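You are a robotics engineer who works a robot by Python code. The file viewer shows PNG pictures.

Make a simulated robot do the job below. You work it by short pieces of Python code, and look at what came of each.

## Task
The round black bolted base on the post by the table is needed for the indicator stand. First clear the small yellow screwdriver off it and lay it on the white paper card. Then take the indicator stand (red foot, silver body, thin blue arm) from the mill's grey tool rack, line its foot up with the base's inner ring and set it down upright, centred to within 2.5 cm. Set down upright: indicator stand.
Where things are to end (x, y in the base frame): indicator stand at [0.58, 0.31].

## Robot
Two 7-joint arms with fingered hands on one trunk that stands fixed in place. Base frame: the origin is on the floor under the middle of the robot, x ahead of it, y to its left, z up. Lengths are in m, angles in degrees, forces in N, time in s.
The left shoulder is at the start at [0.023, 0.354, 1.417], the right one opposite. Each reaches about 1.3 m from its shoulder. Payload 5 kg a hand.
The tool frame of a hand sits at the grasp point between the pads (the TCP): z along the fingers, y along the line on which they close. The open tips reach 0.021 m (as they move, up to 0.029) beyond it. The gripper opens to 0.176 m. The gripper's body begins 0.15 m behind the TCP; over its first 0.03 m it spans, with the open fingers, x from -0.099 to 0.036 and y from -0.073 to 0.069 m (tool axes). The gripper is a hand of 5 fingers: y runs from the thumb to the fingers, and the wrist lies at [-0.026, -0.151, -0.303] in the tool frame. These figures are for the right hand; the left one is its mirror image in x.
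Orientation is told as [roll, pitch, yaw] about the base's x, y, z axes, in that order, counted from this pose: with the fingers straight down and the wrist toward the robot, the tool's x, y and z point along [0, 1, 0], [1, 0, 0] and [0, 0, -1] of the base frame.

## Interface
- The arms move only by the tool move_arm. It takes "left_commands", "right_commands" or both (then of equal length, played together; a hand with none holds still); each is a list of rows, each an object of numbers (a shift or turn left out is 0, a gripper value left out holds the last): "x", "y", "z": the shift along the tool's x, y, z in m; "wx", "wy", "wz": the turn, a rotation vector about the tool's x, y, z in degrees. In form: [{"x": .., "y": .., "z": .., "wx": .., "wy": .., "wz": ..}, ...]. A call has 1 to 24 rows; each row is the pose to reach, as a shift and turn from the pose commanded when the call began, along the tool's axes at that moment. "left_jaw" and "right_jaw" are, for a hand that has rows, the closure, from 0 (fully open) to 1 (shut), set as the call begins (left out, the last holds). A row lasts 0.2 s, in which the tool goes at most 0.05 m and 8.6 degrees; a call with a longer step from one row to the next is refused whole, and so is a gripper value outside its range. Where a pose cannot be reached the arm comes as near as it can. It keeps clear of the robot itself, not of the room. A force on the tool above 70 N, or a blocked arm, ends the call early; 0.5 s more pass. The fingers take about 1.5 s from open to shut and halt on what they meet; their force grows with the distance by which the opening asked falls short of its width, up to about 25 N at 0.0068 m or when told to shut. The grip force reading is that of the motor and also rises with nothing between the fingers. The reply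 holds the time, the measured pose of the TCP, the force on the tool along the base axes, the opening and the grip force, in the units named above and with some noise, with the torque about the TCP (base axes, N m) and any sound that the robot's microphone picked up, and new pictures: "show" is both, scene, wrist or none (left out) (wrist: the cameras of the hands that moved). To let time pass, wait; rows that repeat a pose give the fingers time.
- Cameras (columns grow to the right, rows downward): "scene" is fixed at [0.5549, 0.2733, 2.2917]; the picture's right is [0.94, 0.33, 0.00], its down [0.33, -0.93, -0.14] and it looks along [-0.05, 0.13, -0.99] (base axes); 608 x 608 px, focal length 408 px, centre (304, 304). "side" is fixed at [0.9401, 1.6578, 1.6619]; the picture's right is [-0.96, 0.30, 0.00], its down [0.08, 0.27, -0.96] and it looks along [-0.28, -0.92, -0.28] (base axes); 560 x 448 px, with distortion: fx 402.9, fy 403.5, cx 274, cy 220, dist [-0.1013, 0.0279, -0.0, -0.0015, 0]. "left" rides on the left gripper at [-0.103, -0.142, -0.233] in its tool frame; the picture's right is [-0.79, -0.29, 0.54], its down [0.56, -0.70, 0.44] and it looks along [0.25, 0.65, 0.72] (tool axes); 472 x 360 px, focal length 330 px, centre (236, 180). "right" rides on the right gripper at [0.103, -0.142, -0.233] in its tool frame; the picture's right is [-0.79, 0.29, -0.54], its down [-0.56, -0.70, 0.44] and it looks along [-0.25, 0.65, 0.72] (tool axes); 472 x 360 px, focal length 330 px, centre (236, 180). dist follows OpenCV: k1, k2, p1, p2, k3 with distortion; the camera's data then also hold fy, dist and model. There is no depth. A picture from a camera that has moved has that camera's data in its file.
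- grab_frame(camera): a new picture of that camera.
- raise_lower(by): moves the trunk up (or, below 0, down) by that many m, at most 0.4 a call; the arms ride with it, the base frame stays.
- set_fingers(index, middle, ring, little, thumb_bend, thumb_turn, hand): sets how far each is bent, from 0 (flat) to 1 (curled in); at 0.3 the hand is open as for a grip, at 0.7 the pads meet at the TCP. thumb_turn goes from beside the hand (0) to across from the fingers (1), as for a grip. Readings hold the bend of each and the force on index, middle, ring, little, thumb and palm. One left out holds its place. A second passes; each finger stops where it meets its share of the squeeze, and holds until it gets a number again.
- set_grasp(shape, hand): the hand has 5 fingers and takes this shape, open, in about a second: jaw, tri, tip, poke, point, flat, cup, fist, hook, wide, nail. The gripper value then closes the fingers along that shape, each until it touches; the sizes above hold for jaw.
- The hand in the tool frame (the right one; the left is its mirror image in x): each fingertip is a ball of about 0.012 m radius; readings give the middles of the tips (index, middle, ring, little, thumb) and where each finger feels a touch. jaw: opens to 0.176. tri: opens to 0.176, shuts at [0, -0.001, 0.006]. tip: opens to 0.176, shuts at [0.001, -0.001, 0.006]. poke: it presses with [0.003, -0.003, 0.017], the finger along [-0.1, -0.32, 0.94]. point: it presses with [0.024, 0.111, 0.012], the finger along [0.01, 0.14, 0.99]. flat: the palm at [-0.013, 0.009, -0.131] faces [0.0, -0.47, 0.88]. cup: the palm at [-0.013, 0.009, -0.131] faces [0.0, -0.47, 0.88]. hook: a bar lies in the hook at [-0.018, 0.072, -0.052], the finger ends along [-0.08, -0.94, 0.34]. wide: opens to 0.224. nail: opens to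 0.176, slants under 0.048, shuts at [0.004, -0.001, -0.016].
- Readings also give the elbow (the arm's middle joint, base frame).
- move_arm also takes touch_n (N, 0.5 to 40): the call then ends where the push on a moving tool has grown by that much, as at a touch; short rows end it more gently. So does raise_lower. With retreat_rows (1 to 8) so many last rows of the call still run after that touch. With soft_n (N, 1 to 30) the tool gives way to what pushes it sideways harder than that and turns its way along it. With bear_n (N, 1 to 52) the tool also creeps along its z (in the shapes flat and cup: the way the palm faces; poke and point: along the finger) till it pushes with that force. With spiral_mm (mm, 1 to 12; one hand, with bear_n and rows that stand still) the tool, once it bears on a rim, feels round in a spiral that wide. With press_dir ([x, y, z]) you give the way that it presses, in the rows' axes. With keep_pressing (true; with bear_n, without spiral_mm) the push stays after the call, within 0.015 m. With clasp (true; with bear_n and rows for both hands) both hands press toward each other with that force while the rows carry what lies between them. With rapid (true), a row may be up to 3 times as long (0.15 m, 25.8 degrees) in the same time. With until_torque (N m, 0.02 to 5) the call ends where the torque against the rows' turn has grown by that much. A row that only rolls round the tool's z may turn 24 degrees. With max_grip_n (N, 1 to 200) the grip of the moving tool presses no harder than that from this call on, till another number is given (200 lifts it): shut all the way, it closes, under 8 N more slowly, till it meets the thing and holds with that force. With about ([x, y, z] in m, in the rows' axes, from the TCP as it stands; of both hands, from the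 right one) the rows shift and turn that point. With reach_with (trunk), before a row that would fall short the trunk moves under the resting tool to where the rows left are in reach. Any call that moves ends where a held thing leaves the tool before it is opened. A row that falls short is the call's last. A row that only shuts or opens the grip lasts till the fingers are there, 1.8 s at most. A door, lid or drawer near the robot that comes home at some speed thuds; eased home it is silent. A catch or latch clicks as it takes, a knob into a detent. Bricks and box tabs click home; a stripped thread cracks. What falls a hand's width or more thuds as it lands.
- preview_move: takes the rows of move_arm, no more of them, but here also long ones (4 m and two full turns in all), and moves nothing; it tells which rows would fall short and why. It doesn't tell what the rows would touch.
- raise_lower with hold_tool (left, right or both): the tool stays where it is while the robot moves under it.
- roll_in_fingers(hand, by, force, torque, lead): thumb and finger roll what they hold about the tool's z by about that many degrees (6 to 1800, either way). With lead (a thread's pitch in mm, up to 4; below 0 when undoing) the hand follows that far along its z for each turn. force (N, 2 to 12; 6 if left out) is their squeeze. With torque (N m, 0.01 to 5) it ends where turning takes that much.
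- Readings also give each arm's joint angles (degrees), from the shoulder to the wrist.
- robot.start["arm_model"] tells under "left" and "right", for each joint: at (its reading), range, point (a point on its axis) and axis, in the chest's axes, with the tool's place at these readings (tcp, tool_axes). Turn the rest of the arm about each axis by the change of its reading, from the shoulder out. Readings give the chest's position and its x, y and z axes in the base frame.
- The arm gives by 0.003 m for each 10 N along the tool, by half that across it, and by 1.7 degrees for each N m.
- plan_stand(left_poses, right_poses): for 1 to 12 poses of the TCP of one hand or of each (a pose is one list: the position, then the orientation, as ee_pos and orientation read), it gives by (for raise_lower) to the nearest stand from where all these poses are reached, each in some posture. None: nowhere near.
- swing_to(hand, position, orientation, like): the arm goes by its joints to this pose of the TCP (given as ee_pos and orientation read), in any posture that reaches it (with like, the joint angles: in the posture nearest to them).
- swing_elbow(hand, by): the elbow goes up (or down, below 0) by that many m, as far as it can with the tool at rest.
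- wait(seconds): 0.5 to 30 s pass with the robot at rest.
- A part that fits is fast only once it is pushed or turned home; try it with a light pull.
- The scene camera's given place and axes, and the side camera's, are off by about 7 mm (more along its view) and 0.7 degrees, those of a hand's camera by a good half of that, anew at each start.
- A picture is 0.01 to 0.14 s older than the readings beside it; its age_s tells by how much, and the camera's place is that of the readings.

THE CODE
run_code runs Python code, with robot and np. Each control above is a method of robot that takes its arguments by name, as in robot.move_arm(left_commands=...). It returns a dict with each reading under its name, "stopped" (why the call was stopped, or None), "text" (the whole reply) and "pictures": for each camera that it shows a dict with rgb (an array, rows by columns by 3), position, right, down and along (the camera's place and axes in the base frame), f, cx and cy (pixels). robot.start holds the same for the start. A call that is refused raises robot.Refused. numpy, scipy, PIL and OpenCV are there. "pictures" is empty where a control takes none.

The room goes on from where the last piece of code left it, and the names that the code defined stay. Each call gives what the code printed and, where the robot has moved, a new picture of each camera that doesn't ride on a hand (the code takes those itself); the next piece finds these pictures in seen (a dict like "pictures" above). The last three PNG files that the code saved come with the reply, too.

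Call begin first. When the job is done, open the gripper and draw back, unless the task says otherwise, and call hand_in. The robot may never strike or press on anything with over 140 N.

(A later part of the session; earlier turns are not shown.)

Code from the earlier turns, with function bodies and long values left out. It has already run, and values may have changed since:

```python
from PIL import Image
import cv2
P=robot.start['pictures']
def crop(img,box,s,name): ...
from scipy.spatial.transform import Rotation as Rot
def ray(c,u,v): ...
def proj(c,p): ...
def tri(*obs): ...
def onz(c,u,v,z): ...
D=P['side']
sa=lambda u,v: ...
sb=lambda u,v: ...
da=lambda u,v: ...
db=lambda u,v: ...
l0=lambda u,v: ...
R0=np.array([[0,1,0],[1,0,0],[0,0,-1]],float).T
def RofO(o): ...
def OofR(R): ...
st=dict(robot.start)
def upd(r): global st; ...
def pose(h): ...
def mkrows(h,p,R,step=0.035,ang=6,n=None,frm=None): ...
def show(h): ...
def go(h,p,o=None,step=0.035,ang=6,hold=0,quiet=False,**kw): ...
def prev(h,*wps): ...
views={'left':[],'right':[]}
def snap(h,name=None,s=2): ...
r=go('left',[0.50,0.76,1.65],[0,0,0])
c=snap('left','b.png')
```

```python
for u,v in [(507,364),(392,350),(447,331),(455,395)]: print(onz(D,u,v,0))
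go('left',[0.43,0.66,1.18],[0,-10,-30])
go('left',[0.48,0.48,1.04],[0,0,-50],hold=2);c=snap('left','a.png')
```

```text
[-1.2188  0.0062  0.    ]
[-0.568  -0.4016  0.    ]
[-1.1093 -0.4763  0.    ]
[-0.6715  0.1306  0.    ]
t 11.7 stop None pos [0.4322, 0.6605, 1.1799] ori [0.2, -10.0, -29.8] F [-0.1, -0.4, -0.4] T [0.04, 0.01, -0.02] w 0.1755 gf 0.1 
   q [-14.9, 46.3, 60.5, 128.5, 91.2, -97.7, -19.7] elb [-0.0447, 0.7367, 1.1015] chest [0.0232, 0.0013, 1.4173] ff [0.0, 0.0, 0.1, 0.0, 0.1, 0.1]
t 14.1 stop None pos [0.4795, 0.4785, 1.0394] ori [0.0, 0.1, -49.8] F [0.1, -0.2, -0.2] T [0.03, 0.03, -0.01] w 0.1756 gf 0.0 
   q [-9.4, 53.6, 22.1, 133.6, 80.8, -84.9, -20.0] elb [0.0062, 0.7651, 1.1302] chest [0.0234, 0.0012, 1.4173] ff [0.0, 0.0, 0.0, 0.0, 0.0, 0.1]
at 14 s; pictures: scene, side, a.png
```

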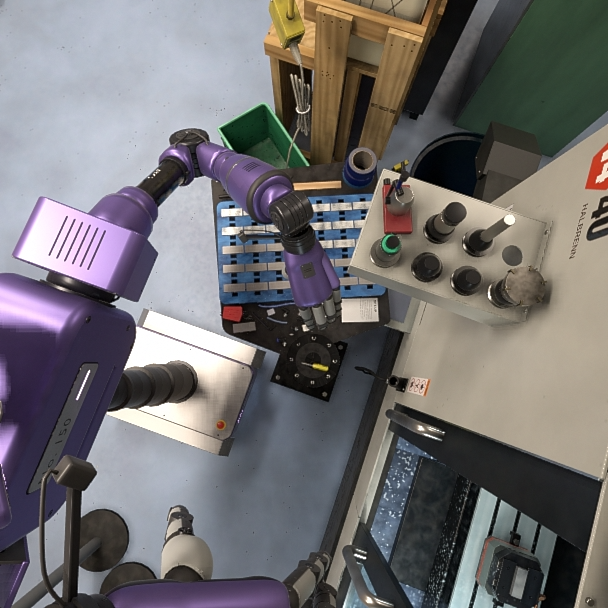

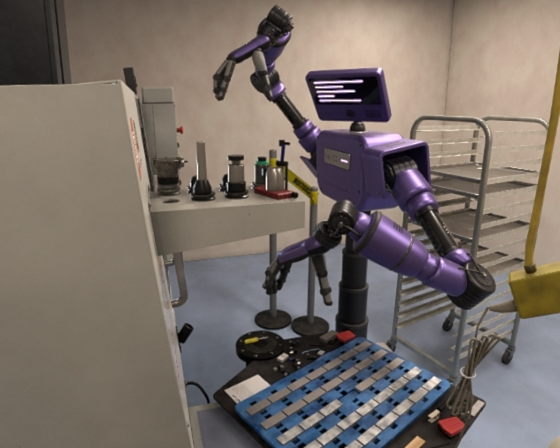

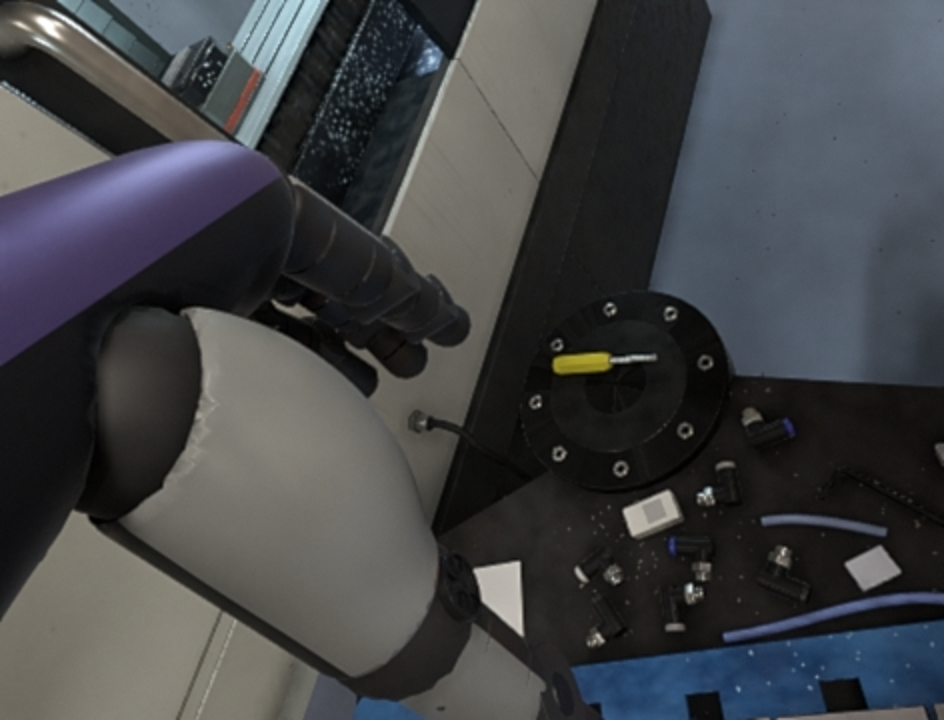

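```python
go('left',[0.60,0.38,0.90],[0,0,-65],hold=2);c=snap('left','a.png')
go('left',[0.68,0.33,0.86],[0,0,-90],hold=2);c=snap('left','b.png')
go('left',[0.60,0.36,0.86],[0,0,-25],hold=2);c=snap('left','c.png')
```

```text
t 16.3 stop None pos [0.5974, 0.3794, 0.9] ori [-0.1, 0.1, -65.3] F [0.0, 0.0, -0.1] T [-0.02, -0.02, 0.04] w 0.1756 gf 0.2 
   q [13.2, 45.3, -12.2, 114.2, 72.2, -79.5, -36.6] elb [0.1309, 0.7002, 1.0769] chest [0.0235, 0.0012, 1.4174] ff [0.0, 0.0, 0.1, 0.0, 0.1, 0.0]
t 18.0 stop None pos [0.6802, 0.3318, 0.8599] ori [0.1, 0.2, -90.1] F [-0.7, 0.2, 0.4] T [-0.07, -0.11, 0.06] w 0.1756 gf 0.0 
   q [31.4, 35.7, -25.9, 92.0, 77.5, -88.6, -63.3] elb [0.2622, 0.6325, 1.0785] chest [0.023, 0.0014, 1.4174] ff [0.0, 0.0, 0.1, 0.1, 0.0, 0.0]
t 20.8 stop None pos [0.6003, 0.3581, 0.8592] ori [-0.3, 0.0, -24.7] F [0.5, -0.4, -0.3] T [0.03, 0.03, -0.03] w 0.1756 gf 0.1 
   q [2.3, 36.1, -10.4, 125.1, 36.3, -76.0, 4.8] elb [0.0701, 0.6448, 1.01] chest [0.0231, -0.0007, 1.4157] ff [0.0, 0.1, 0.1, 0.0, 0.0, 0.0]
at 21 s; pictures: scene, side, a.png, b.png, c.png
```

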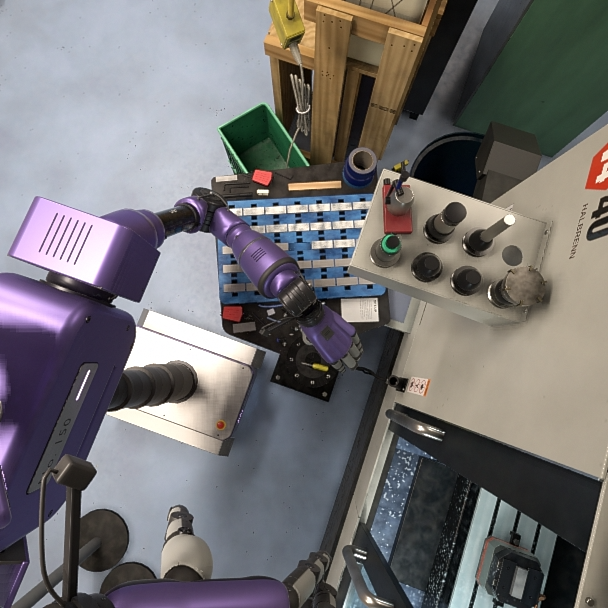

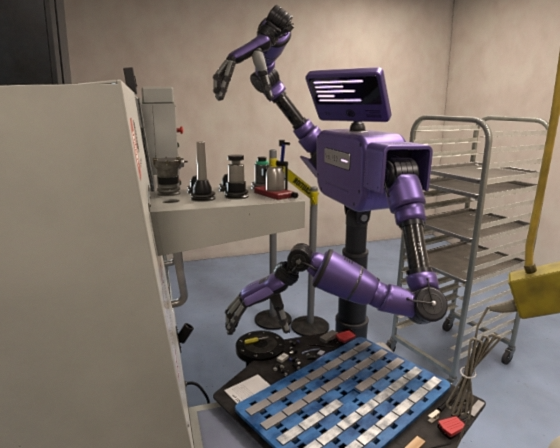

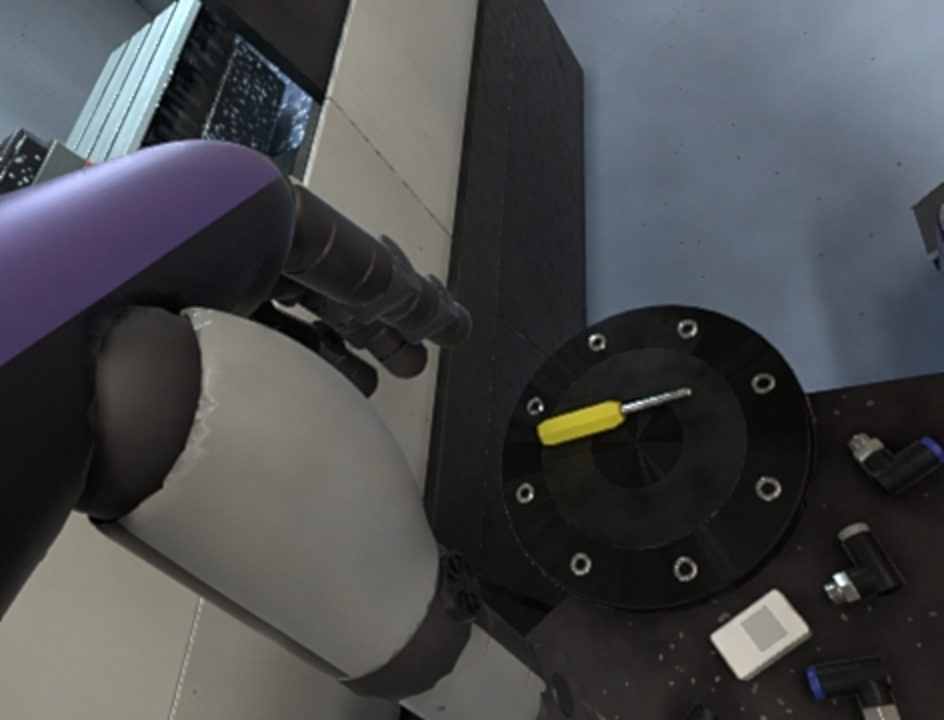

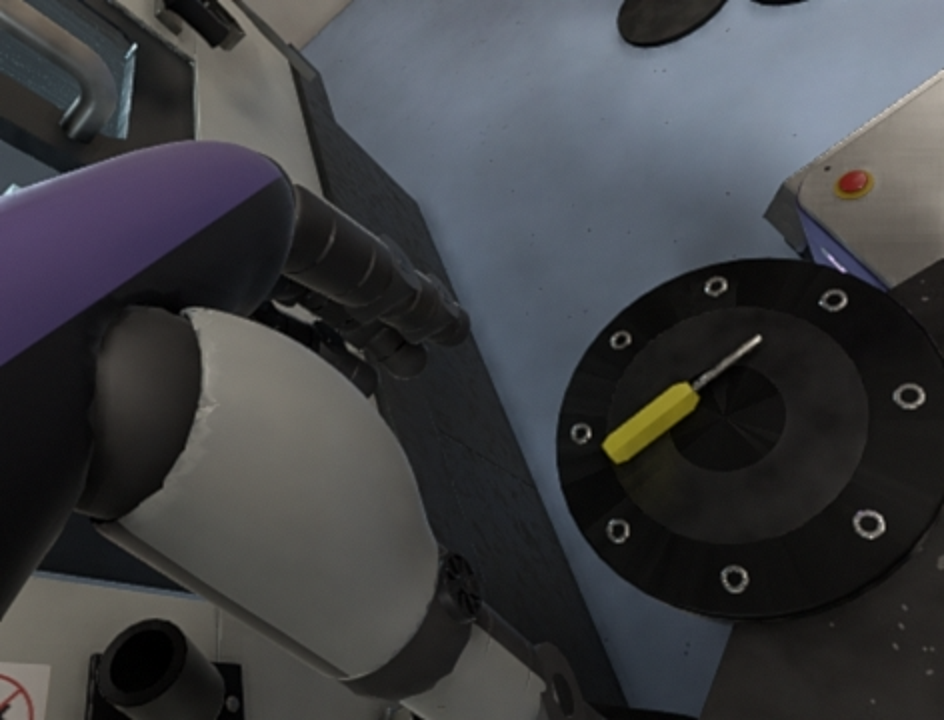

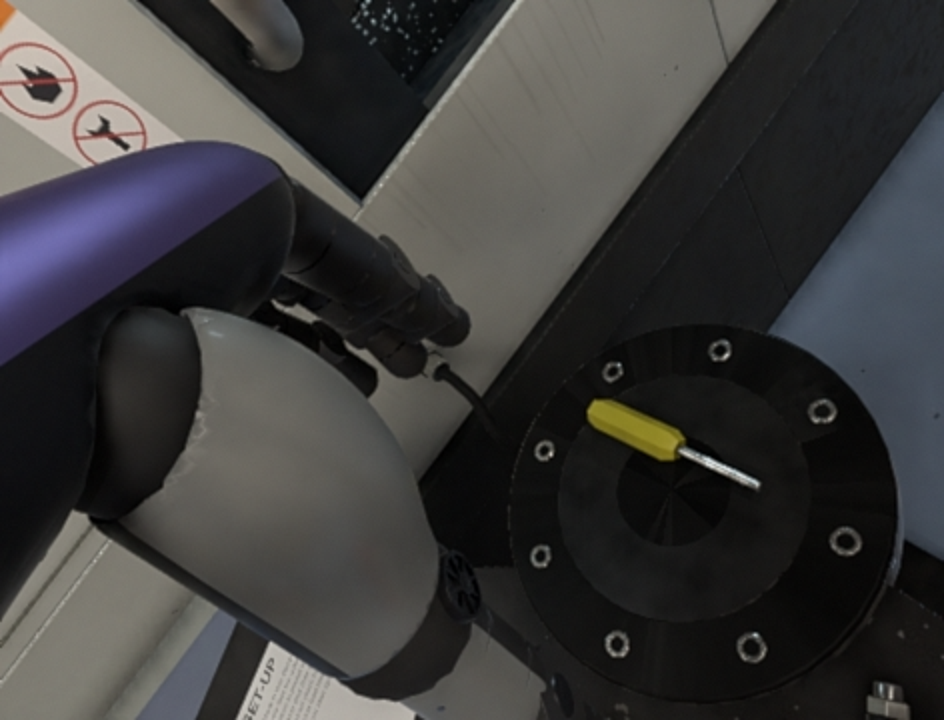

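```python
from scipy.optimize import least_squares
V=views['left'];print(len(V))
T={}
b4=[(557,345),(610,310),(670,313),(705,362),(685,430),(620,468),(558,454),(535,402)]
b5=[(535,406),(597,342),(687,328),(763,383),(768,488),(685,568),(581,564),(525,493)]
b6=[(581,433),(621,340),(715,286),(833,300),(909,396),(869,524),(735,578),(617,531)]
b7=[(613,371),(720,350),(822,411),(845,541),(751,647),(617,644),(540,556),(544,450)]
for i in range(8): T['b%d'%i]={4:b4[i],5:b5[i],6:b6[i],7:b7[i]}
T['tip']={4:(656,357),5:(690,392),6:(760,339),7:(760,486)}
T['junc']={4:(611,360),5:(623,409),6:(694,386),7:(680,449)}
T['butt']={4:(553,365),5:(540,435),6:(610,452),7:(592,411)}
T['cen']={5:(638,441),6:(725,413),7:(671,489)}
T['fA']={0:(692,351),1:(707,273),2:(804,339),3:(869,377)}
T['fB']={0:(747,388),1:(771,305),2:(887,364)}
T['fC']={0:(657,492),1:(673,422),2:(748,494),3:(785,525)}
T['fD']={0:(604,449),1:(615,378),2:(685,456),3:(723,496)}
T['rack']={0:(620,538),1:(628,470),2:(695,564),3:(721,598)}
T['scr']={0:(491,230),1:(495,170),2:(594,278),3:(668,375)}
T['dot']={0:(354,47),2:(463,71),3:(542,171)}
T['h1']={0:(319,141),1:(313,65),2:(422,163),3:(497,252)}
T['h2']={0:(397,220),1:(395,153),2:(492,256),3:(562,342)}
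def corr(c,x):
    M=np.array([c['right'],c['down'],c['along']]).T
    U,_,Vt=np.linalg.svd(M);M=U@Vt
    M2=M@Rot.from_rotvec(x[:3]).as_matrix()
    d=dict(c);d['position']=c['position']+M@x[3:6];d['right'],d['down'],d['along']=M2.T
    return d
def ba(T):
    names=list(T);p0=np.array([tri(*[(V[i],u/2,v/2) for i,(u,v) in T[n].items()])[0] for n in names])
    def res(z):
        x=z[:6];C=[corr(c,x) for c in V];pts=z[6:].reshape(-1,3);r=[]
        for n,p in zip(names,pts):
            for i,(u,v) in T[n].items(): r+=list((proj(C[i],p)-np.array([u,v])/2)/0.5)
        return np.r_[r,x[:3]/np.radians(0.4),x[3:]/0.004]
    z0=np.r_[np.zeros(6),p0.ravel()]
    s=least_squares(res,z0,loss='soft_l1')
    print('rms0',np.sqrt(np.mean(res(z0)**2))*.5,'rms',np.sqrt(np.mean(s.fun**2))*.5)
    cov=np.linalg.inv(s.jac.T@s.jac);sd=np.sqrt(np.diag(cov))
    print('rot',np.degrees(s.x[:3]),np.degrees(sd[:3]),'pos',s.x[3:6],sd[3:6])
    out={}
    for k,n in enumerate(names):
        out[n]=s.x[6+3*k:9+3*k];print(n,out[n],'was',p0[k],'sd',sd[6+3*k:9+3*k])
    return s.x[:6],out
xc,pts=ba(T)
print(np.mean([pts['b%d'%i] for i in range(8)],0))
```

```text
8
rms0 1.2256379987543702 rms 0.5024542675491032
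rot [-0.3412 -0.158   0.3451] [0.0897 0.0953 0.1702] pos [-0.0034 -0.0005  0.0027] [0.0017 0.0014 0.0022]
b0 [0.654  0.2648 0.7581] was [0.6506 0.2606 0.7545] sd [0.0008 0.0007 0.004 ]
b1 [0.6052 0.2252 0.7585] was [0.6011 0.2208 0.7557] sd [0.0007 0.0008 0.0039]
b2 [0.5428 0.2313 0.7588] was [0.5379 0.2273 0.7572] sd [0.0006 0.0007 0.0039]
b3 [0.5028 0.2804 0.7593] was [0.4976 0.2769 0.7577] sd [0.0007 0.0005 0.0037]
b4 [0.5089 0.3431 0.7595] was [0.5037 0.3401 0.7573] sd [0.0007 0.0006 0.0036]
b5 [0.5573 0.3832 0.7601] was [0.5526 0.3803 0.7576] sd [0.0006 0.0007 0.0037]
b6 [0.6196 0.377  0.7602] was [0.6156 0.3743 0.7568] sd [0.0006 0.0006 0.0038]
b7 [0.6606 0.3279 0.7582] was [0.6572 0.3244 0.7546] sd [0.0008 0.0006 0.0039]
tip [0.5435 0.28   0.7657] was [0.5387 0.2766 0.7639] sd [0.0006 0.0006 0.0038]
junc [0.5848 0.2855 0.77  ] was [0.5805 0.2818 0.7672] sd [0.0005 0.0006 0.0038]
butt [0.6413 0.2937 0.7722] was [0.638  0.2901 0.7689] sd [0.0007 0.0009 0.004 ]
cen [0.5796 0.3047 0.7627] was [0.5754 0.3015 0.7586] sd [0.0005 0.0006 0.0038]
fA [0.6801 0.6145 1.4513] was [0.6809 0.6075 1.4501] sd [0.002  0.0007 0.0015]
fB [0.6277 0.595  1.447 ] was [0.6286 0.5879 1.4451] sd [0.0024 0.001  0.0025]
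fC [0.5929 0.6963 1.4461] was [0.5926 0.6901 1.4447] sd [0.0022 0.0006 0.0014]
fD [0.6476 0.7159 1.4483] was [0.6484 0.7099 1.4463] sd [0.0021 0.0007 0.0014]
rack [0.58   0.7398 1.4366] was [0.5815 0.7353 1.4334] sd [0.0021 0.001  0.0019]
scr [0.9585 0.7121 1.4487] was [0.9596 0.7053 1.4492] sd [0.0037 0.0009 0.0023]
dot [0.9846 0.6963 1.6897] was [0.9845 0.6907 1.6911] sd [0.003  0.0011 0.0029]
h1 [0.9759 0.7804 1.6507] was [0.9758 0.7749 1.6514] sd [0.0032 0.0011 0.0028]
h2 [0.9637 0.7803 1.5359] was [0.9644 0.7744 1.5361] sd [0.0041 0.0013 0.0028]
[0.5814 0.3041 0.7591]
at 21 s; pictures: none, as the robot has not moved
```

```python
go('left',[0.70,0.53,0.86],[0,0,-30],hold=2);c=snap('left','a.png')
go('left',[0.74,0.51,0.85],[0,0,-70],hold=2);c=snap('left','b.png')
```

```text
t 22.7 stop None pos [0.6993, 0.5326, 0.8619] ori [-0.2, 0.0, -30.1] F [0.0, 0.8, -0.2] T [0.04, -0.03, 0.08] w 0.1756 gf 0.0 
   q [10.4, 44.2, -3.9, 103.0, 57.8, -70.0, -18.4] elb [0.1206, 0.7004, 1.0701] chest [0.0243, -0.0003, 1.4155] ff [0.0, 0.1, 0.0, 0.1, 0.0, 0.0]
t 24.6 stop None pos [0.7406, 0.5068, 0.8494] ori [0.4, 0.0, -70.4] F [-0.8, -0.9, 1.4] T [0.0, -0.05, 0.03] w 0.1756 gf 0.0 
   q [29.8, 41.4, -16.4, 80.4, 77.7, -83.3, -63.7] elb [0.2394, 0.6769, 1.1002] chest [0.0244, 0.0001, 1.4155] ff [0.0, 0.0, 0.1, 0.1, 0.0, 0.0]
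at 25 s; pictures: scene, side, a.png, b.png
```

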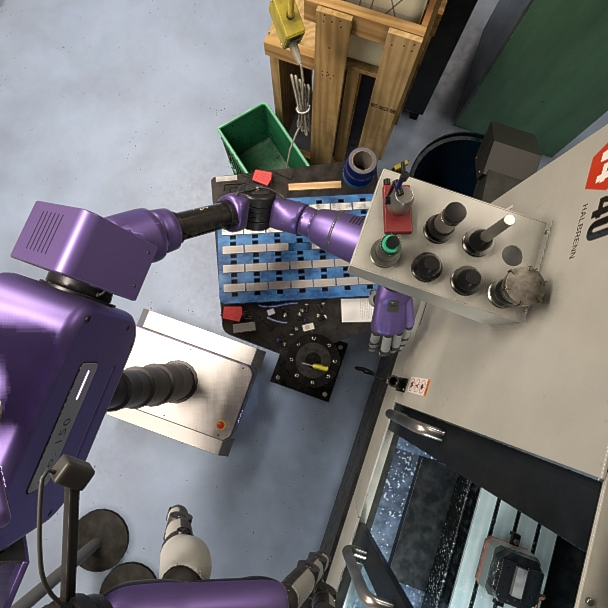

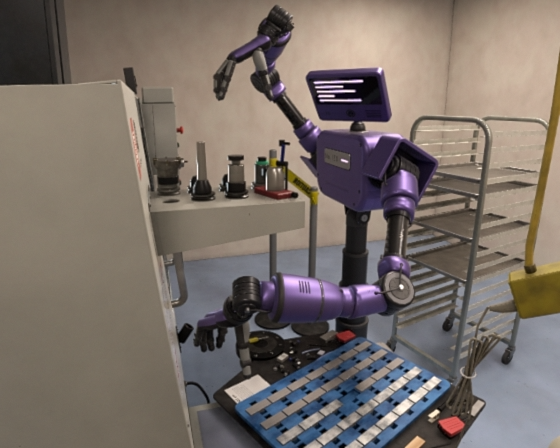

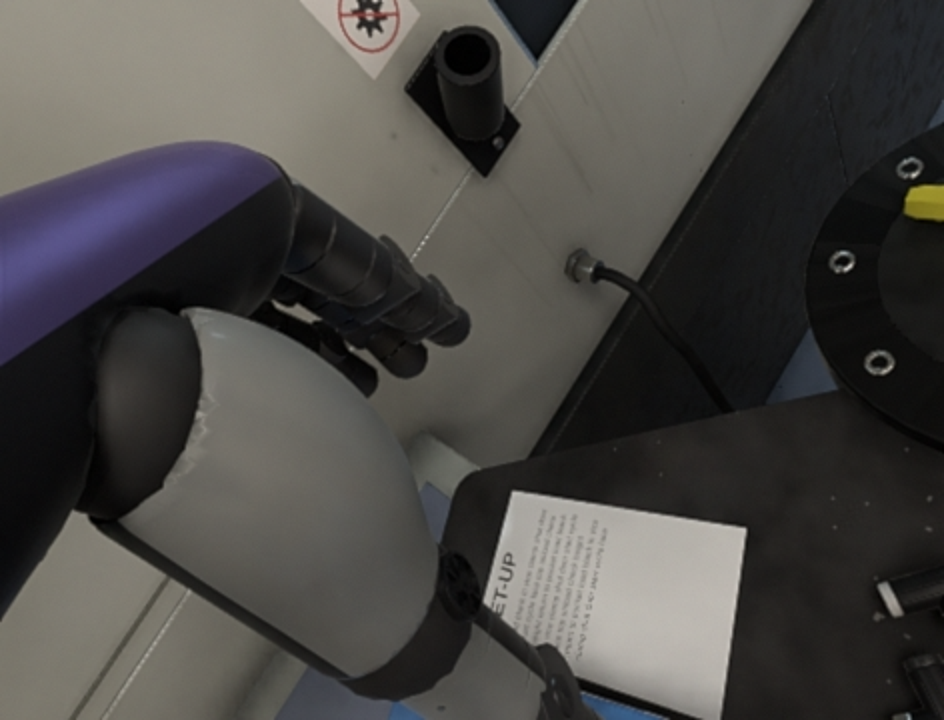

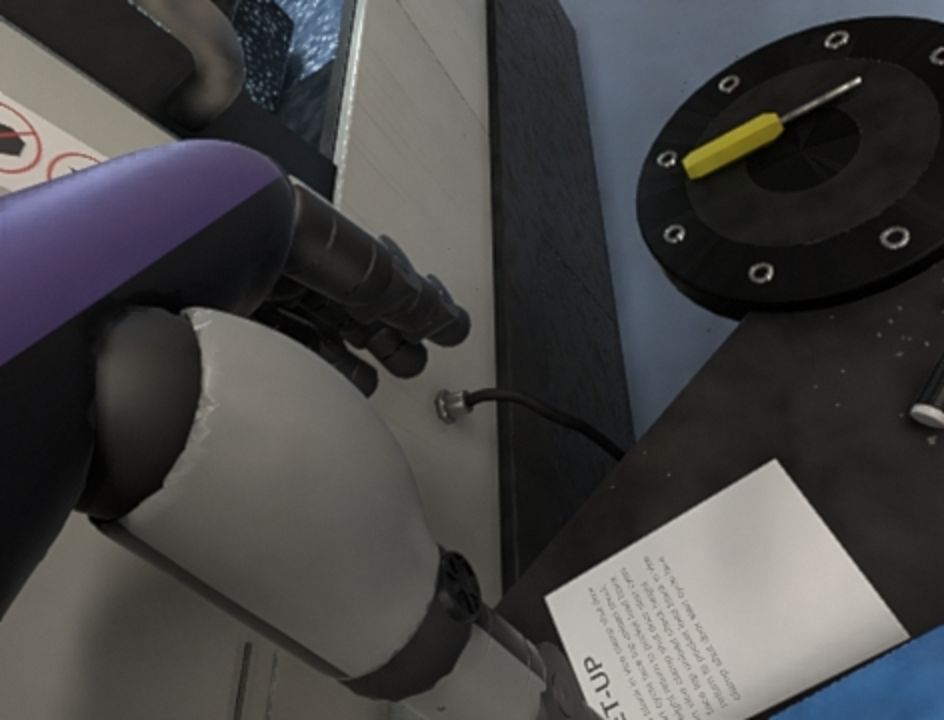

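```python
print(len(V))
T['b0'].update({8:(909,167),9:(667,159)});T['b7'].update({8:(841,261),9:(674,233)});T['b6'].update({8:(879,362),9:(761,272)})
T['b5'][9]=(895,237);T['b1'][9]=(728,84);T['b2'][9]=(836,39)
T['tip'][9]=(860,80);T['junc'][9]=(779,121);T['butt'][9]=(687,168);T['cen'][9]=(802,146)
T['c1']={8:(512,491),9:(545,597),0:(843,473),1:(858,441)}
T['c2']={8:(747,528),9:(776,459),0:(932,527),4:(520,561)}
xc,pts=ba(T)
C=lambda c:corr(c,xc)
zc=(pts['c1'][2]+pts['c2'][2])/2
print('card back corner',onz(C(V[9]),910/2,638/2,zc),onz(C(V[0]),808/2,514/2,zc),onz(C(V[0]),897/2,572/2,zc))
go('left',[0.613,0.33,0.87],[0,0,-82])
r=upd(robot.set_grasp(shape='nail',hand='left'));print(r['left_fingertips'],r['left_gripper_width'],r['left_bend'])
```

```text
10
rms0 1.4818222394110296 rms 0.5204826980602255
rot [-0.408  -0.2678  0.3887] [0.0628 0.0607 0.0662] pos [-0.0018 -0.      0.0031] [0.0016 0.0013 0.002 ]
b0 [0.6544 0.265  0.7558] was [0.6498 0.2612 0.7569] sd [0.0006 0.0006 0.0031]
b1 [0.6053 0.225  0.7563] was [0.6002 0.2218 0.7577] sd [0.0005 0.0007 0.0031]
b2 [0.5424 0.2315 0.7571] was [0.5371 0.2284 0.7593] sd [0.0004 0.0006 0.0031]
b3 [0.5026 0.2804 0.757 ] was [0.4976 0.2769 0.7577] sd [0.0004 0.0005 0.0032]
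b4 [0.5086 0.3433 0.7573] was [0.5037 0.3401 0.7573] sd [0.0004 0.0004 0.0031]
b5 [0.557  0.3836 0.7581] was [0.552  0.3806 0.7585] sd [0.0004 0.0004 0.003 ]
b6 [0.6197 0.3776 0.758 ] was [0.6152 0.3743 0.7583] sd [0.0004 0.0004 0.003 ]
b7 [0.6605 0.3285 0.7568] was [0.6559 0.3249 0.7574] sd [0.0006 0.0006 0.0031]
tip [0.5427 0.2806 0.7654] was [0.5376 0.2778 0.7669] sd [0.0004 0.0005 0.0031]
junc [0.5854 0.2852 0.7664] was [0.5804 0.2819 0.7674] sd [0.0005 0.0006 0.0031]
butt [0.6413 0.2938 0.7698] was [0.6369 0.2907 0.7706] sd [0.0005 0.0008 0.0031]
cen [0.5796 0.3047 0.76  ] was [0.5745 0.3021 0.7609] sd [0.0004 0.0005 0.0031]
fA [0.679  0.6149 1.4505] was [0.6809 0.6075 1.4501] sd [0.0018 0.0007 0.0012]
fB [0.6265 0.5953 1.4466] was [0.6286 0.5879 1.4451] sd [0.0021 0.0009 0.0023]
fC [0.5921 0.6962 1.4454] was [0.5926 0.6901 1.4447] sd [0.0018 0.0005 0.0011]
fD [0.6466 0.7159 1.4476] was [0.6484 0.7099 1.4463] sd [0.0019 0.0006 0.0012]
rack [0.579  0.7398 1.436 ] was [0.5815 0.7353 1.4334] sd [0.0019 0.0011 0.0024]
scr [0.9576 0.7127 1.4477] was [0.9596 0.7053 1.4492] sd [0.0036 0.0008 0.0019]
dot [0.9848 0.6967 1.6882] was [0.9845 0.6907 1.6911] sd [0.0029 0.0008 0.0026]
h1 [0.9758 0.7807 1.6493] was [0.9758 0.7749 1.6514] sd [0.0032 0.0009 0.0024]
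h2 [0.9632 0.7808 1.5346] was [0.9644 0.7744 1.5361] sd [0.004  0.0012 0.0024]
c1 [0.7676 0.5285 0.7512] was [0.7748 0.5172 0.7353] sd [0.0017 0.0006 0.004 ]
c2 [0.6385 0.4781 0.7457] was [0.6394 0.4688 0.7352] sd [0.0007 0.0006 0.0034]
card back corner [0.6068 0.5637 0.7484] [0.7388 0.6085 0.7484] [0.6063 0.5539 0.7484]
t 26.5 stop None pos [0.6129, 0.333, 0.8695] ori [0.6, 0.4, -81.5] F [0.3, 1.2, 1.1] T [-0.18, -0.02, -0.02] w 0.1756 gf 0.1 
   q [21.3, 40.3, -20.9, 106.4, 74.9, -84.1, -51.0] elb [0.1944, 0.6694, 1.0643] chest [0.0246, -0.0002, 1.4155] ff [0.0, 0.1, 0.1, 0.0, 0.0, 0.0]
[[0.0003, 0.1008, 0.0055], [0.0159, -0.0068, -0.0755], [0.0435, -0.0126, -0.0888], [0.0642, -0.016, -0.1001], [0.0003, -0.1014, 0.0042]] 0.1682 [0.31, 0.91, 0.92, 0.93, 0.31, 0.97]
at 28 s; pictures: scene, side
```

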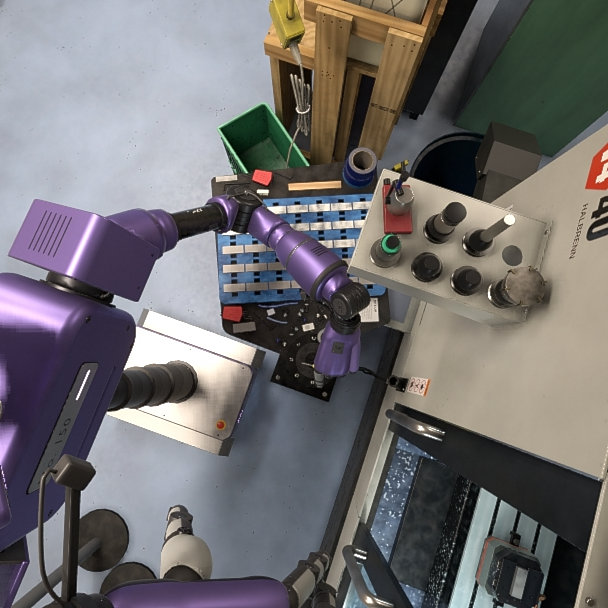

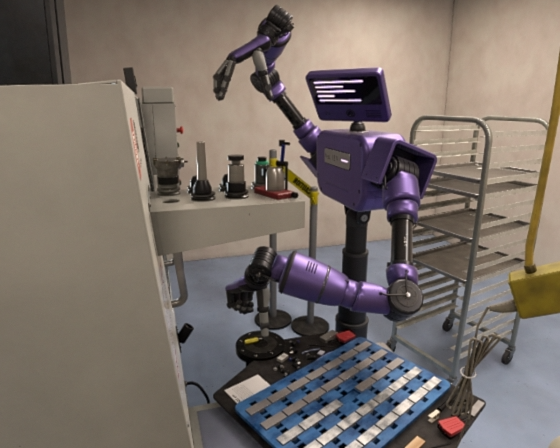

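```python
def still(h,n=2,**kw):
    r=upd(robot.move_arm(**{h+'_commands':[{}]*n},**kw));show(h);return r
r=go('left',[0.610,0.2895,0.83],[0,0,-82.4],left_jaw=0.82,hold=6);print(r['left_fingertips'])
r=go('left',[0.610,0.2895,0.80],[0,0,-82.4],hold=3);print(r['left_fingertips'])
def overlay(c,P3,name,box=None,s=3,circ=None):
    img=c['rgb'];H,W=img.shape[:2];box=box or (0,0,W,H)
    im=np.array(Image.fromarray(img).crop(box).resize(((box[2]-box[0])*s,(box[3]-box[1])*s),Image.BICUBIC))
    for p in P3:
        u=(proj(c,p)-box[:2])*s;cv2.circle(im,(int(round(u[0])),int(round(u[1]))),3,(255,0,255),-1)
    for p,rad in circ or []:
        u=(proj(c,p)-box[:2])*s;z=(p-c['position'])@c['along'];cv2.circle(im,(int(round(u[0])),int(round(u[1]))),int(rad/z*c['f']*s),(0,255,255),1)
    Image.fromarray(im).save(name)
def tips(h):
    p,R=pose(h);return np.array(st[h+'_fingertips'])@R.T+p
c=snap('left');tp=tips('left');print(tp)
overlay(C(c),[pts[k] for k in ('tip','junc','butt','cen')],'a.png',box=(150,150,400,360),s=4,circ=[(tp[0],0.012),(tp[4],0.012)])
```

```text
t 31.7 stop None pos [0.6117, 0.2868, 0.83] ori [-0.4, 0.3, -82.8] F [0.3, -0.3, 0.5] T [0.01, 0.01, -0.01] w 0.0421 gf 0.1 
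   q [21.2, 36.0, -24.4, 104.2, 71.1, -82.6, -51.5] elb [0.197, 0.634, 1.0435] chest [0.024, -0.0005, 1.4161] ff [0.0, 0.0, 0.1, 0.0, 0.0, 0.0]
[[-0.0022, 0.03, -0.0132], [0.0159, -0.0067, -0.0828], [0.0425, -0.0133, -0.0965], [0.063, -0.0147, -0.1083], [-0.0034, -0.032, -0.0162]]
t 33.0 stop None pos [0.6113, 0.2895, 0.7995] ori [0.2, -0.1, -82.2] F [-0.3, 0.7, -0.1] T [-0.02, -0.04, 0.01] w 0.0322 gf 0.0 
   q [19.1, 35.9, -24.5, 102.6, 70.2, -79.7, -53.9] elb [0.1825, 0.6328, 1.0352] chest [0.0242, -0.0002, 1.4161] ff [0.0, 0.0, 0.0, 0.0, 0.0, 0.1]
[[-0.0039, 0.0282, -0.0137], [0.0148, -0.007, -0.0833], [0.0434, -0.0128, -0.0966], [0.0648, -0.0133, -0.1075], [-0.0027, -0.0311, -0.0177]]
[[0.6112 0.261  0.8132]
 [0.6247 0.2985 0.8828]
 [0.6522 0.3082 0.8962]
 [0.6733 0.3116 0.9072]
 [0.6043 0.32   0.8171]]
at 33 s; pictures: scene, side, a.png
```

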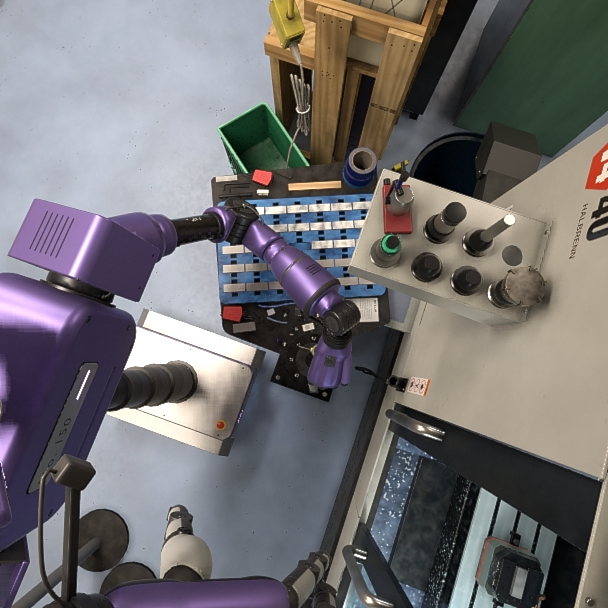

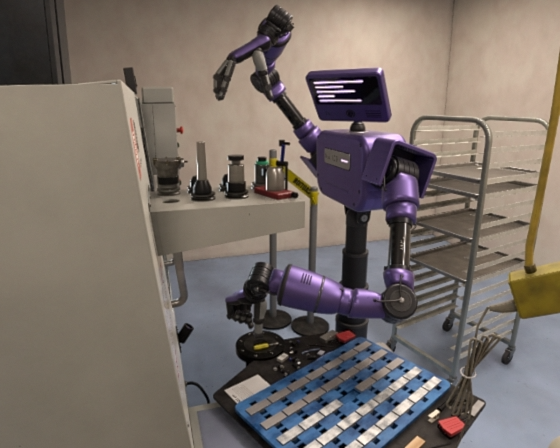

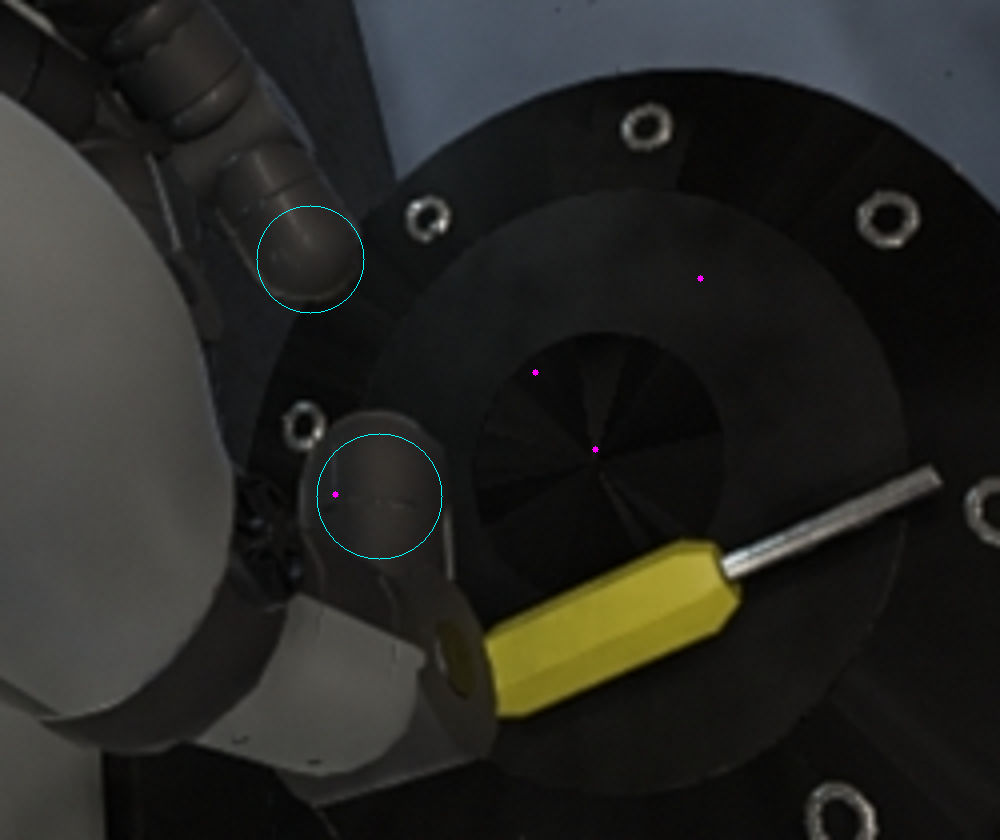

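```python
c10=c
go('left',[0.66,0.34,0.85],[0,0,-82.4],hold=3);c11=snap('left','a.png')
upd(robot.wait(seconds=2))
go('left',[0.61,0.38,0.85],[0,0,-35],hold=3);c12=snap('left','b.png')
s=robot.grab_frame(camera='side')['pictures']['side']
crop(s['rgb'],(200,310,360,430),6,'c.png')
print(len(V))
```

```text
t 34.2 stop None pos [0.6575, 0.3406, 0.8504] ori [0.0, -0.2, -82.4] F [0.3, 0.3, 0.0] T [0.07, 0.02, 0.03] w 0.0322 gf 0.1 
   q [25.5, 37.8, -22.4, 97.6, 75.5, -84.5, -56.6] elb [0.2189, 0.65, 1.0672] chest [0.0241, -0.0005, 1.4161] ff [0.0, 0.0, 0.0, 0.1, 0.0, 0.0]
t 38.7 stop None pos [0.6109, 0.3789, 0.851] ori [0.1, 0.2, -35.2] F [-0.9, -0.6, 0.9] T [0.02, -0.04, -0.04] w 0.0322 gf 0.0 
   q [4.0, 39.3, -9.7, 120.0, 46.9, -72.8, -7.9] elb [0.0835, 0.6662, 1.0321] chest [0.0232, -0.0006, 1.417] ff [0.1, 0.1, 0.0, 0.0, 0.1, 0.0]
13
at 39 s; pictures: scene, side, a.png, b.png, c.png
```

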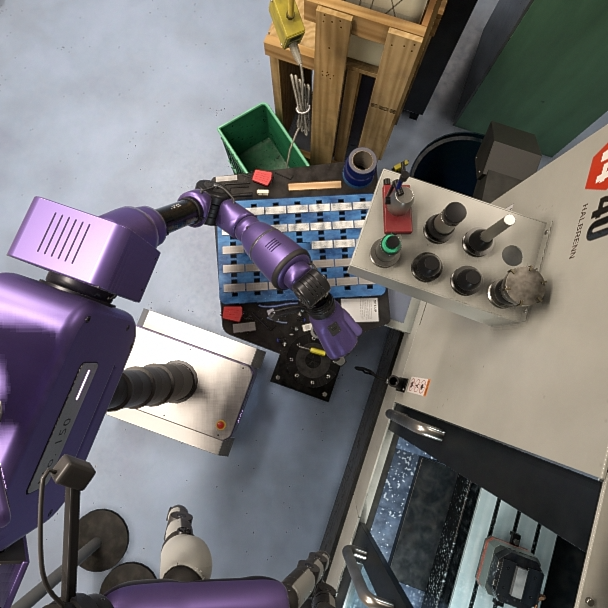

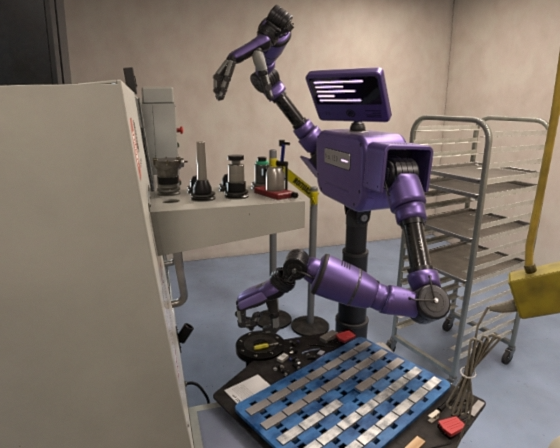

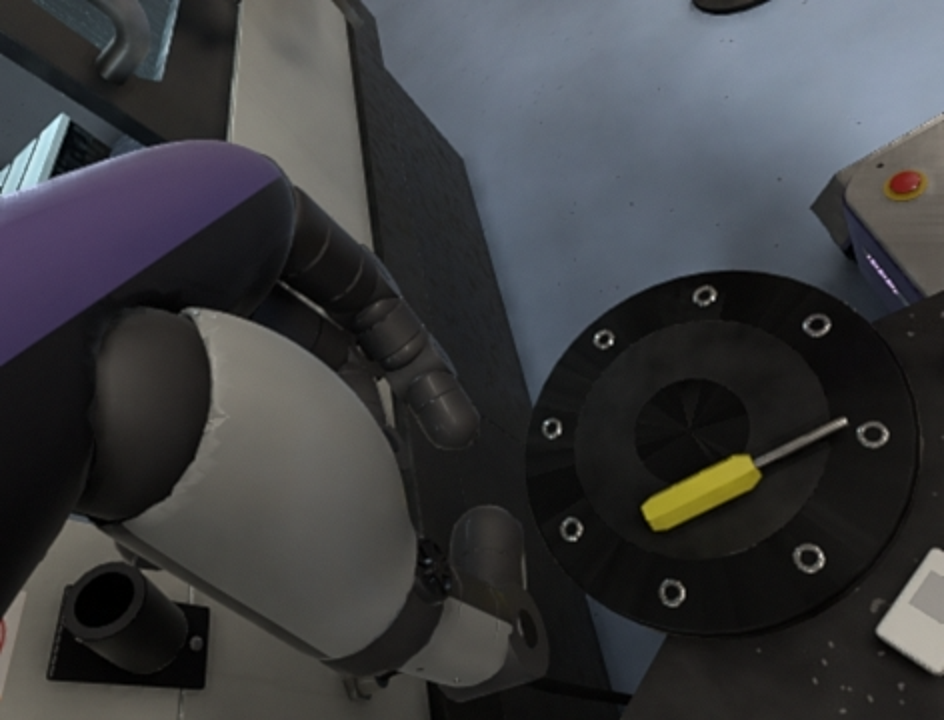

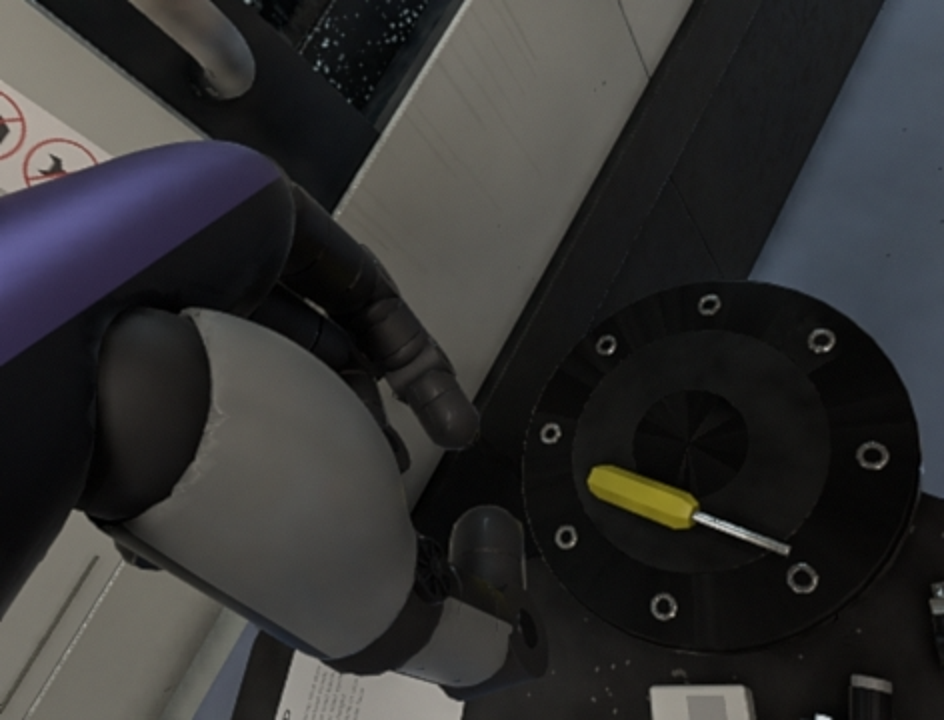

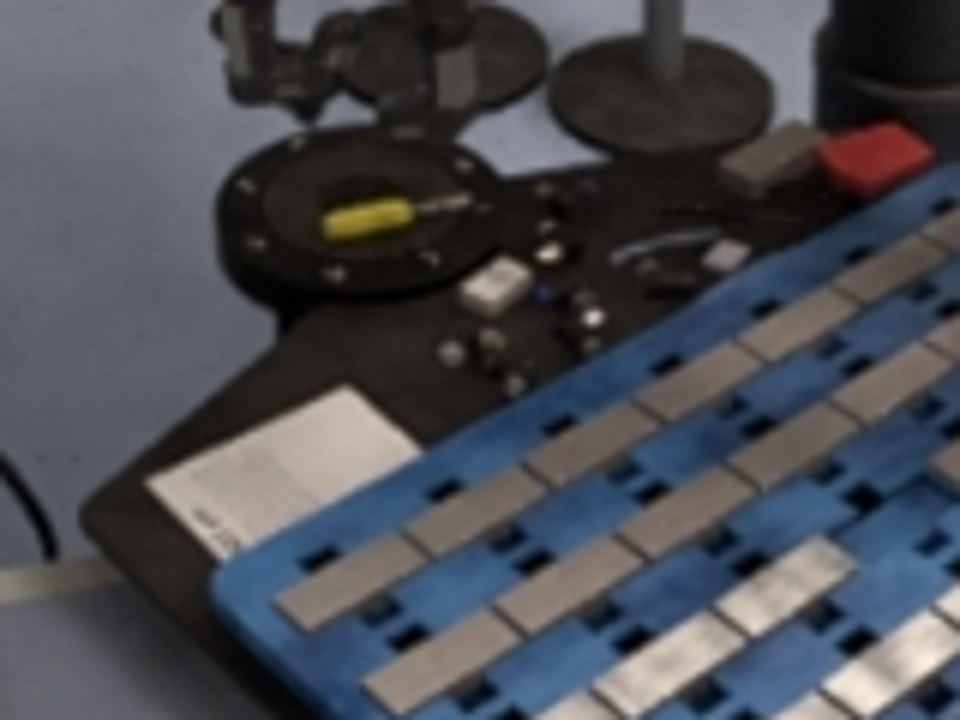

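```python
b11=[(551,428),(603,339),(705,296),(817,325),(872,435),(809,558),(672,593),(571,530)]
b12=[(606,345),(709,304),(821,341),(872,455),(802,579),(663,606),(566,537),(550,433)]
for i in range(8): T['b%d'%i].update({11:b11[i],12:b12[i]})
f10=lambda u,v:((150+u/4)*2,(150+v/4)*2)
T['b0'][10]=f10(304,425);T['b1'][10]=f10(428,218);T['b2'][10]=f10(646,127);T['b3'][10]=f10(888,219)
T['cen'].update({10:f10(595,465),11:(692,425),12:(690,440)})
T['tip2']={10:f10(937,476),11:(846,421),12:(789,551)}
T['junc2']={10:f10(727,571),11:(757,464),12:(695,516)}
T['butt2']={11:(648,518),12:(592,479)}
import io,contextlib
with contextlib.redirect_stdout(io.StringIO()) as f: xc,pts=ba(T)
for l in f.getvalue().splitlines():
    if l.split()[0] in('rms0','rot','tip2','junc2','butt2','cen','b0','b4','c1','c2'):print(l)
d=pts['butt2']-pts['tip2'];print(np.degrees(np.arctan2(d[1],d[0])))
```

```text
rms0 1.727770247232391 rms 0.606860837632189
rot [-0.4275 -0.2336  0.4403] [0.0605 0.0536 0.0614] pos [-0.0023 -0.0002  0.0045] [0.0017 0.0013 0.0021]
b0 [0.6553 0.265  0.7553] was [0.6502 0.2618 0.7562] sd [0.0006 0.0006 0.0031]
b4 [0.5096 0.3431 0.757 ] was [0.5039 0.3401 0.7559] sd [0.0004 0.0004 0.0032]
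cen [0.5802 0.3042 0.7595] was [0.5749 0.3025 0.7602] sd [0.0004 0.0007 0.0032]
c1 [0.7671 0.5284 0.753 ] was [0.7748 0.5172 0.7353] sd [0.0016 0.0005 0.004 ]
c2 [0.6391 0.4781 0.7463] was [0.6394 0.4688 0.7352] sd [0.0006 0.0007 0.0036]
tip2 [0.5166 0.3354 0.7621] was [0.5114 0.3329 0.7585] sd [0.0004 0.0006 0.0035]
junc2 [0.5599 0.3383 0.764 ] was [0.5555 0.3362 0.7602] sd [0.0006 0.0007 0.0036]
butt2 [0.6174 0.3426 0.7655] was [0.6139 0.3396 0.7616] sd [0.0008 0.0006 0.0035]
4.110267576039897
at 39 s; pictures: none, as the robot has not moved
```

```python
go('left',[0.5886,0.339,0.83],[0,0,-85.9],hold=1)
go('left',[0.5886,0.339,0.795],[0,0,-85.9],hold=3,step=0.015)
c=snap('left');tp=tips('left');print(tp,(tp[0]+tp[4])/2)
overlay(C(c),[pts[k] for k in ('tip2','junc2','butt2','cen')],'a.png',box=(150,150,400,360),s=4,circ=[(tp[0],0.012),(tp[4],0.012)])
s=robot.grab_frame(camera='side')['pictures']['side']
crop(s['rgb'],(200,290,330,390),7,'c.png')
```

```text
t 41.0 stop None pos [0.5872, 0.3394, 0.8313] ori [-0.1, -0.2, -85.7] F [0.2, -0.7, 0.9] T [-0.03, -0.02, 0.0] w 0.0322 gf 0.0 
   q [18.4, 41.8, -22.3, 105.2, 77.2, -82.1, -57.3] elb [0.17, 0.6746, 1.0631] chest [0.0232, -0.0006, 1.4165] ff [0.0, 0.1, 0.1, 0.1, 0.0, 0.0]
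t 42.3 stop None pos [0.5884, 0.3373, 0.7937] ori [0.0, -0.2, -85.8] F [-0.8, -0.3, 0.6] T [0.0, 0.0, 0.0] w 0.0322 gf 0.2 
   q [17.0, 40.8, -23.4, 102.5, 75.7, -79.7, -60.2] elb [0.1657, 0.6697, 1.0545] chest [0.0233, -0.0006, 1.4165] ff [0.0, 0.1, 0.0, 0.1, 0.0, 0.0]
[[0.5866 0.3089 0.8075]
 [0.6026 0.3457 0.877 ]
 [0.6307 0.3536 0.8903]
 [0.652  0.3557 0.9012]
 [0.5831 0.3674 0.8109]] [0.5848 0.3381 0.8092]
at 42 s; pictures: scene, side, a.png, c.png
```

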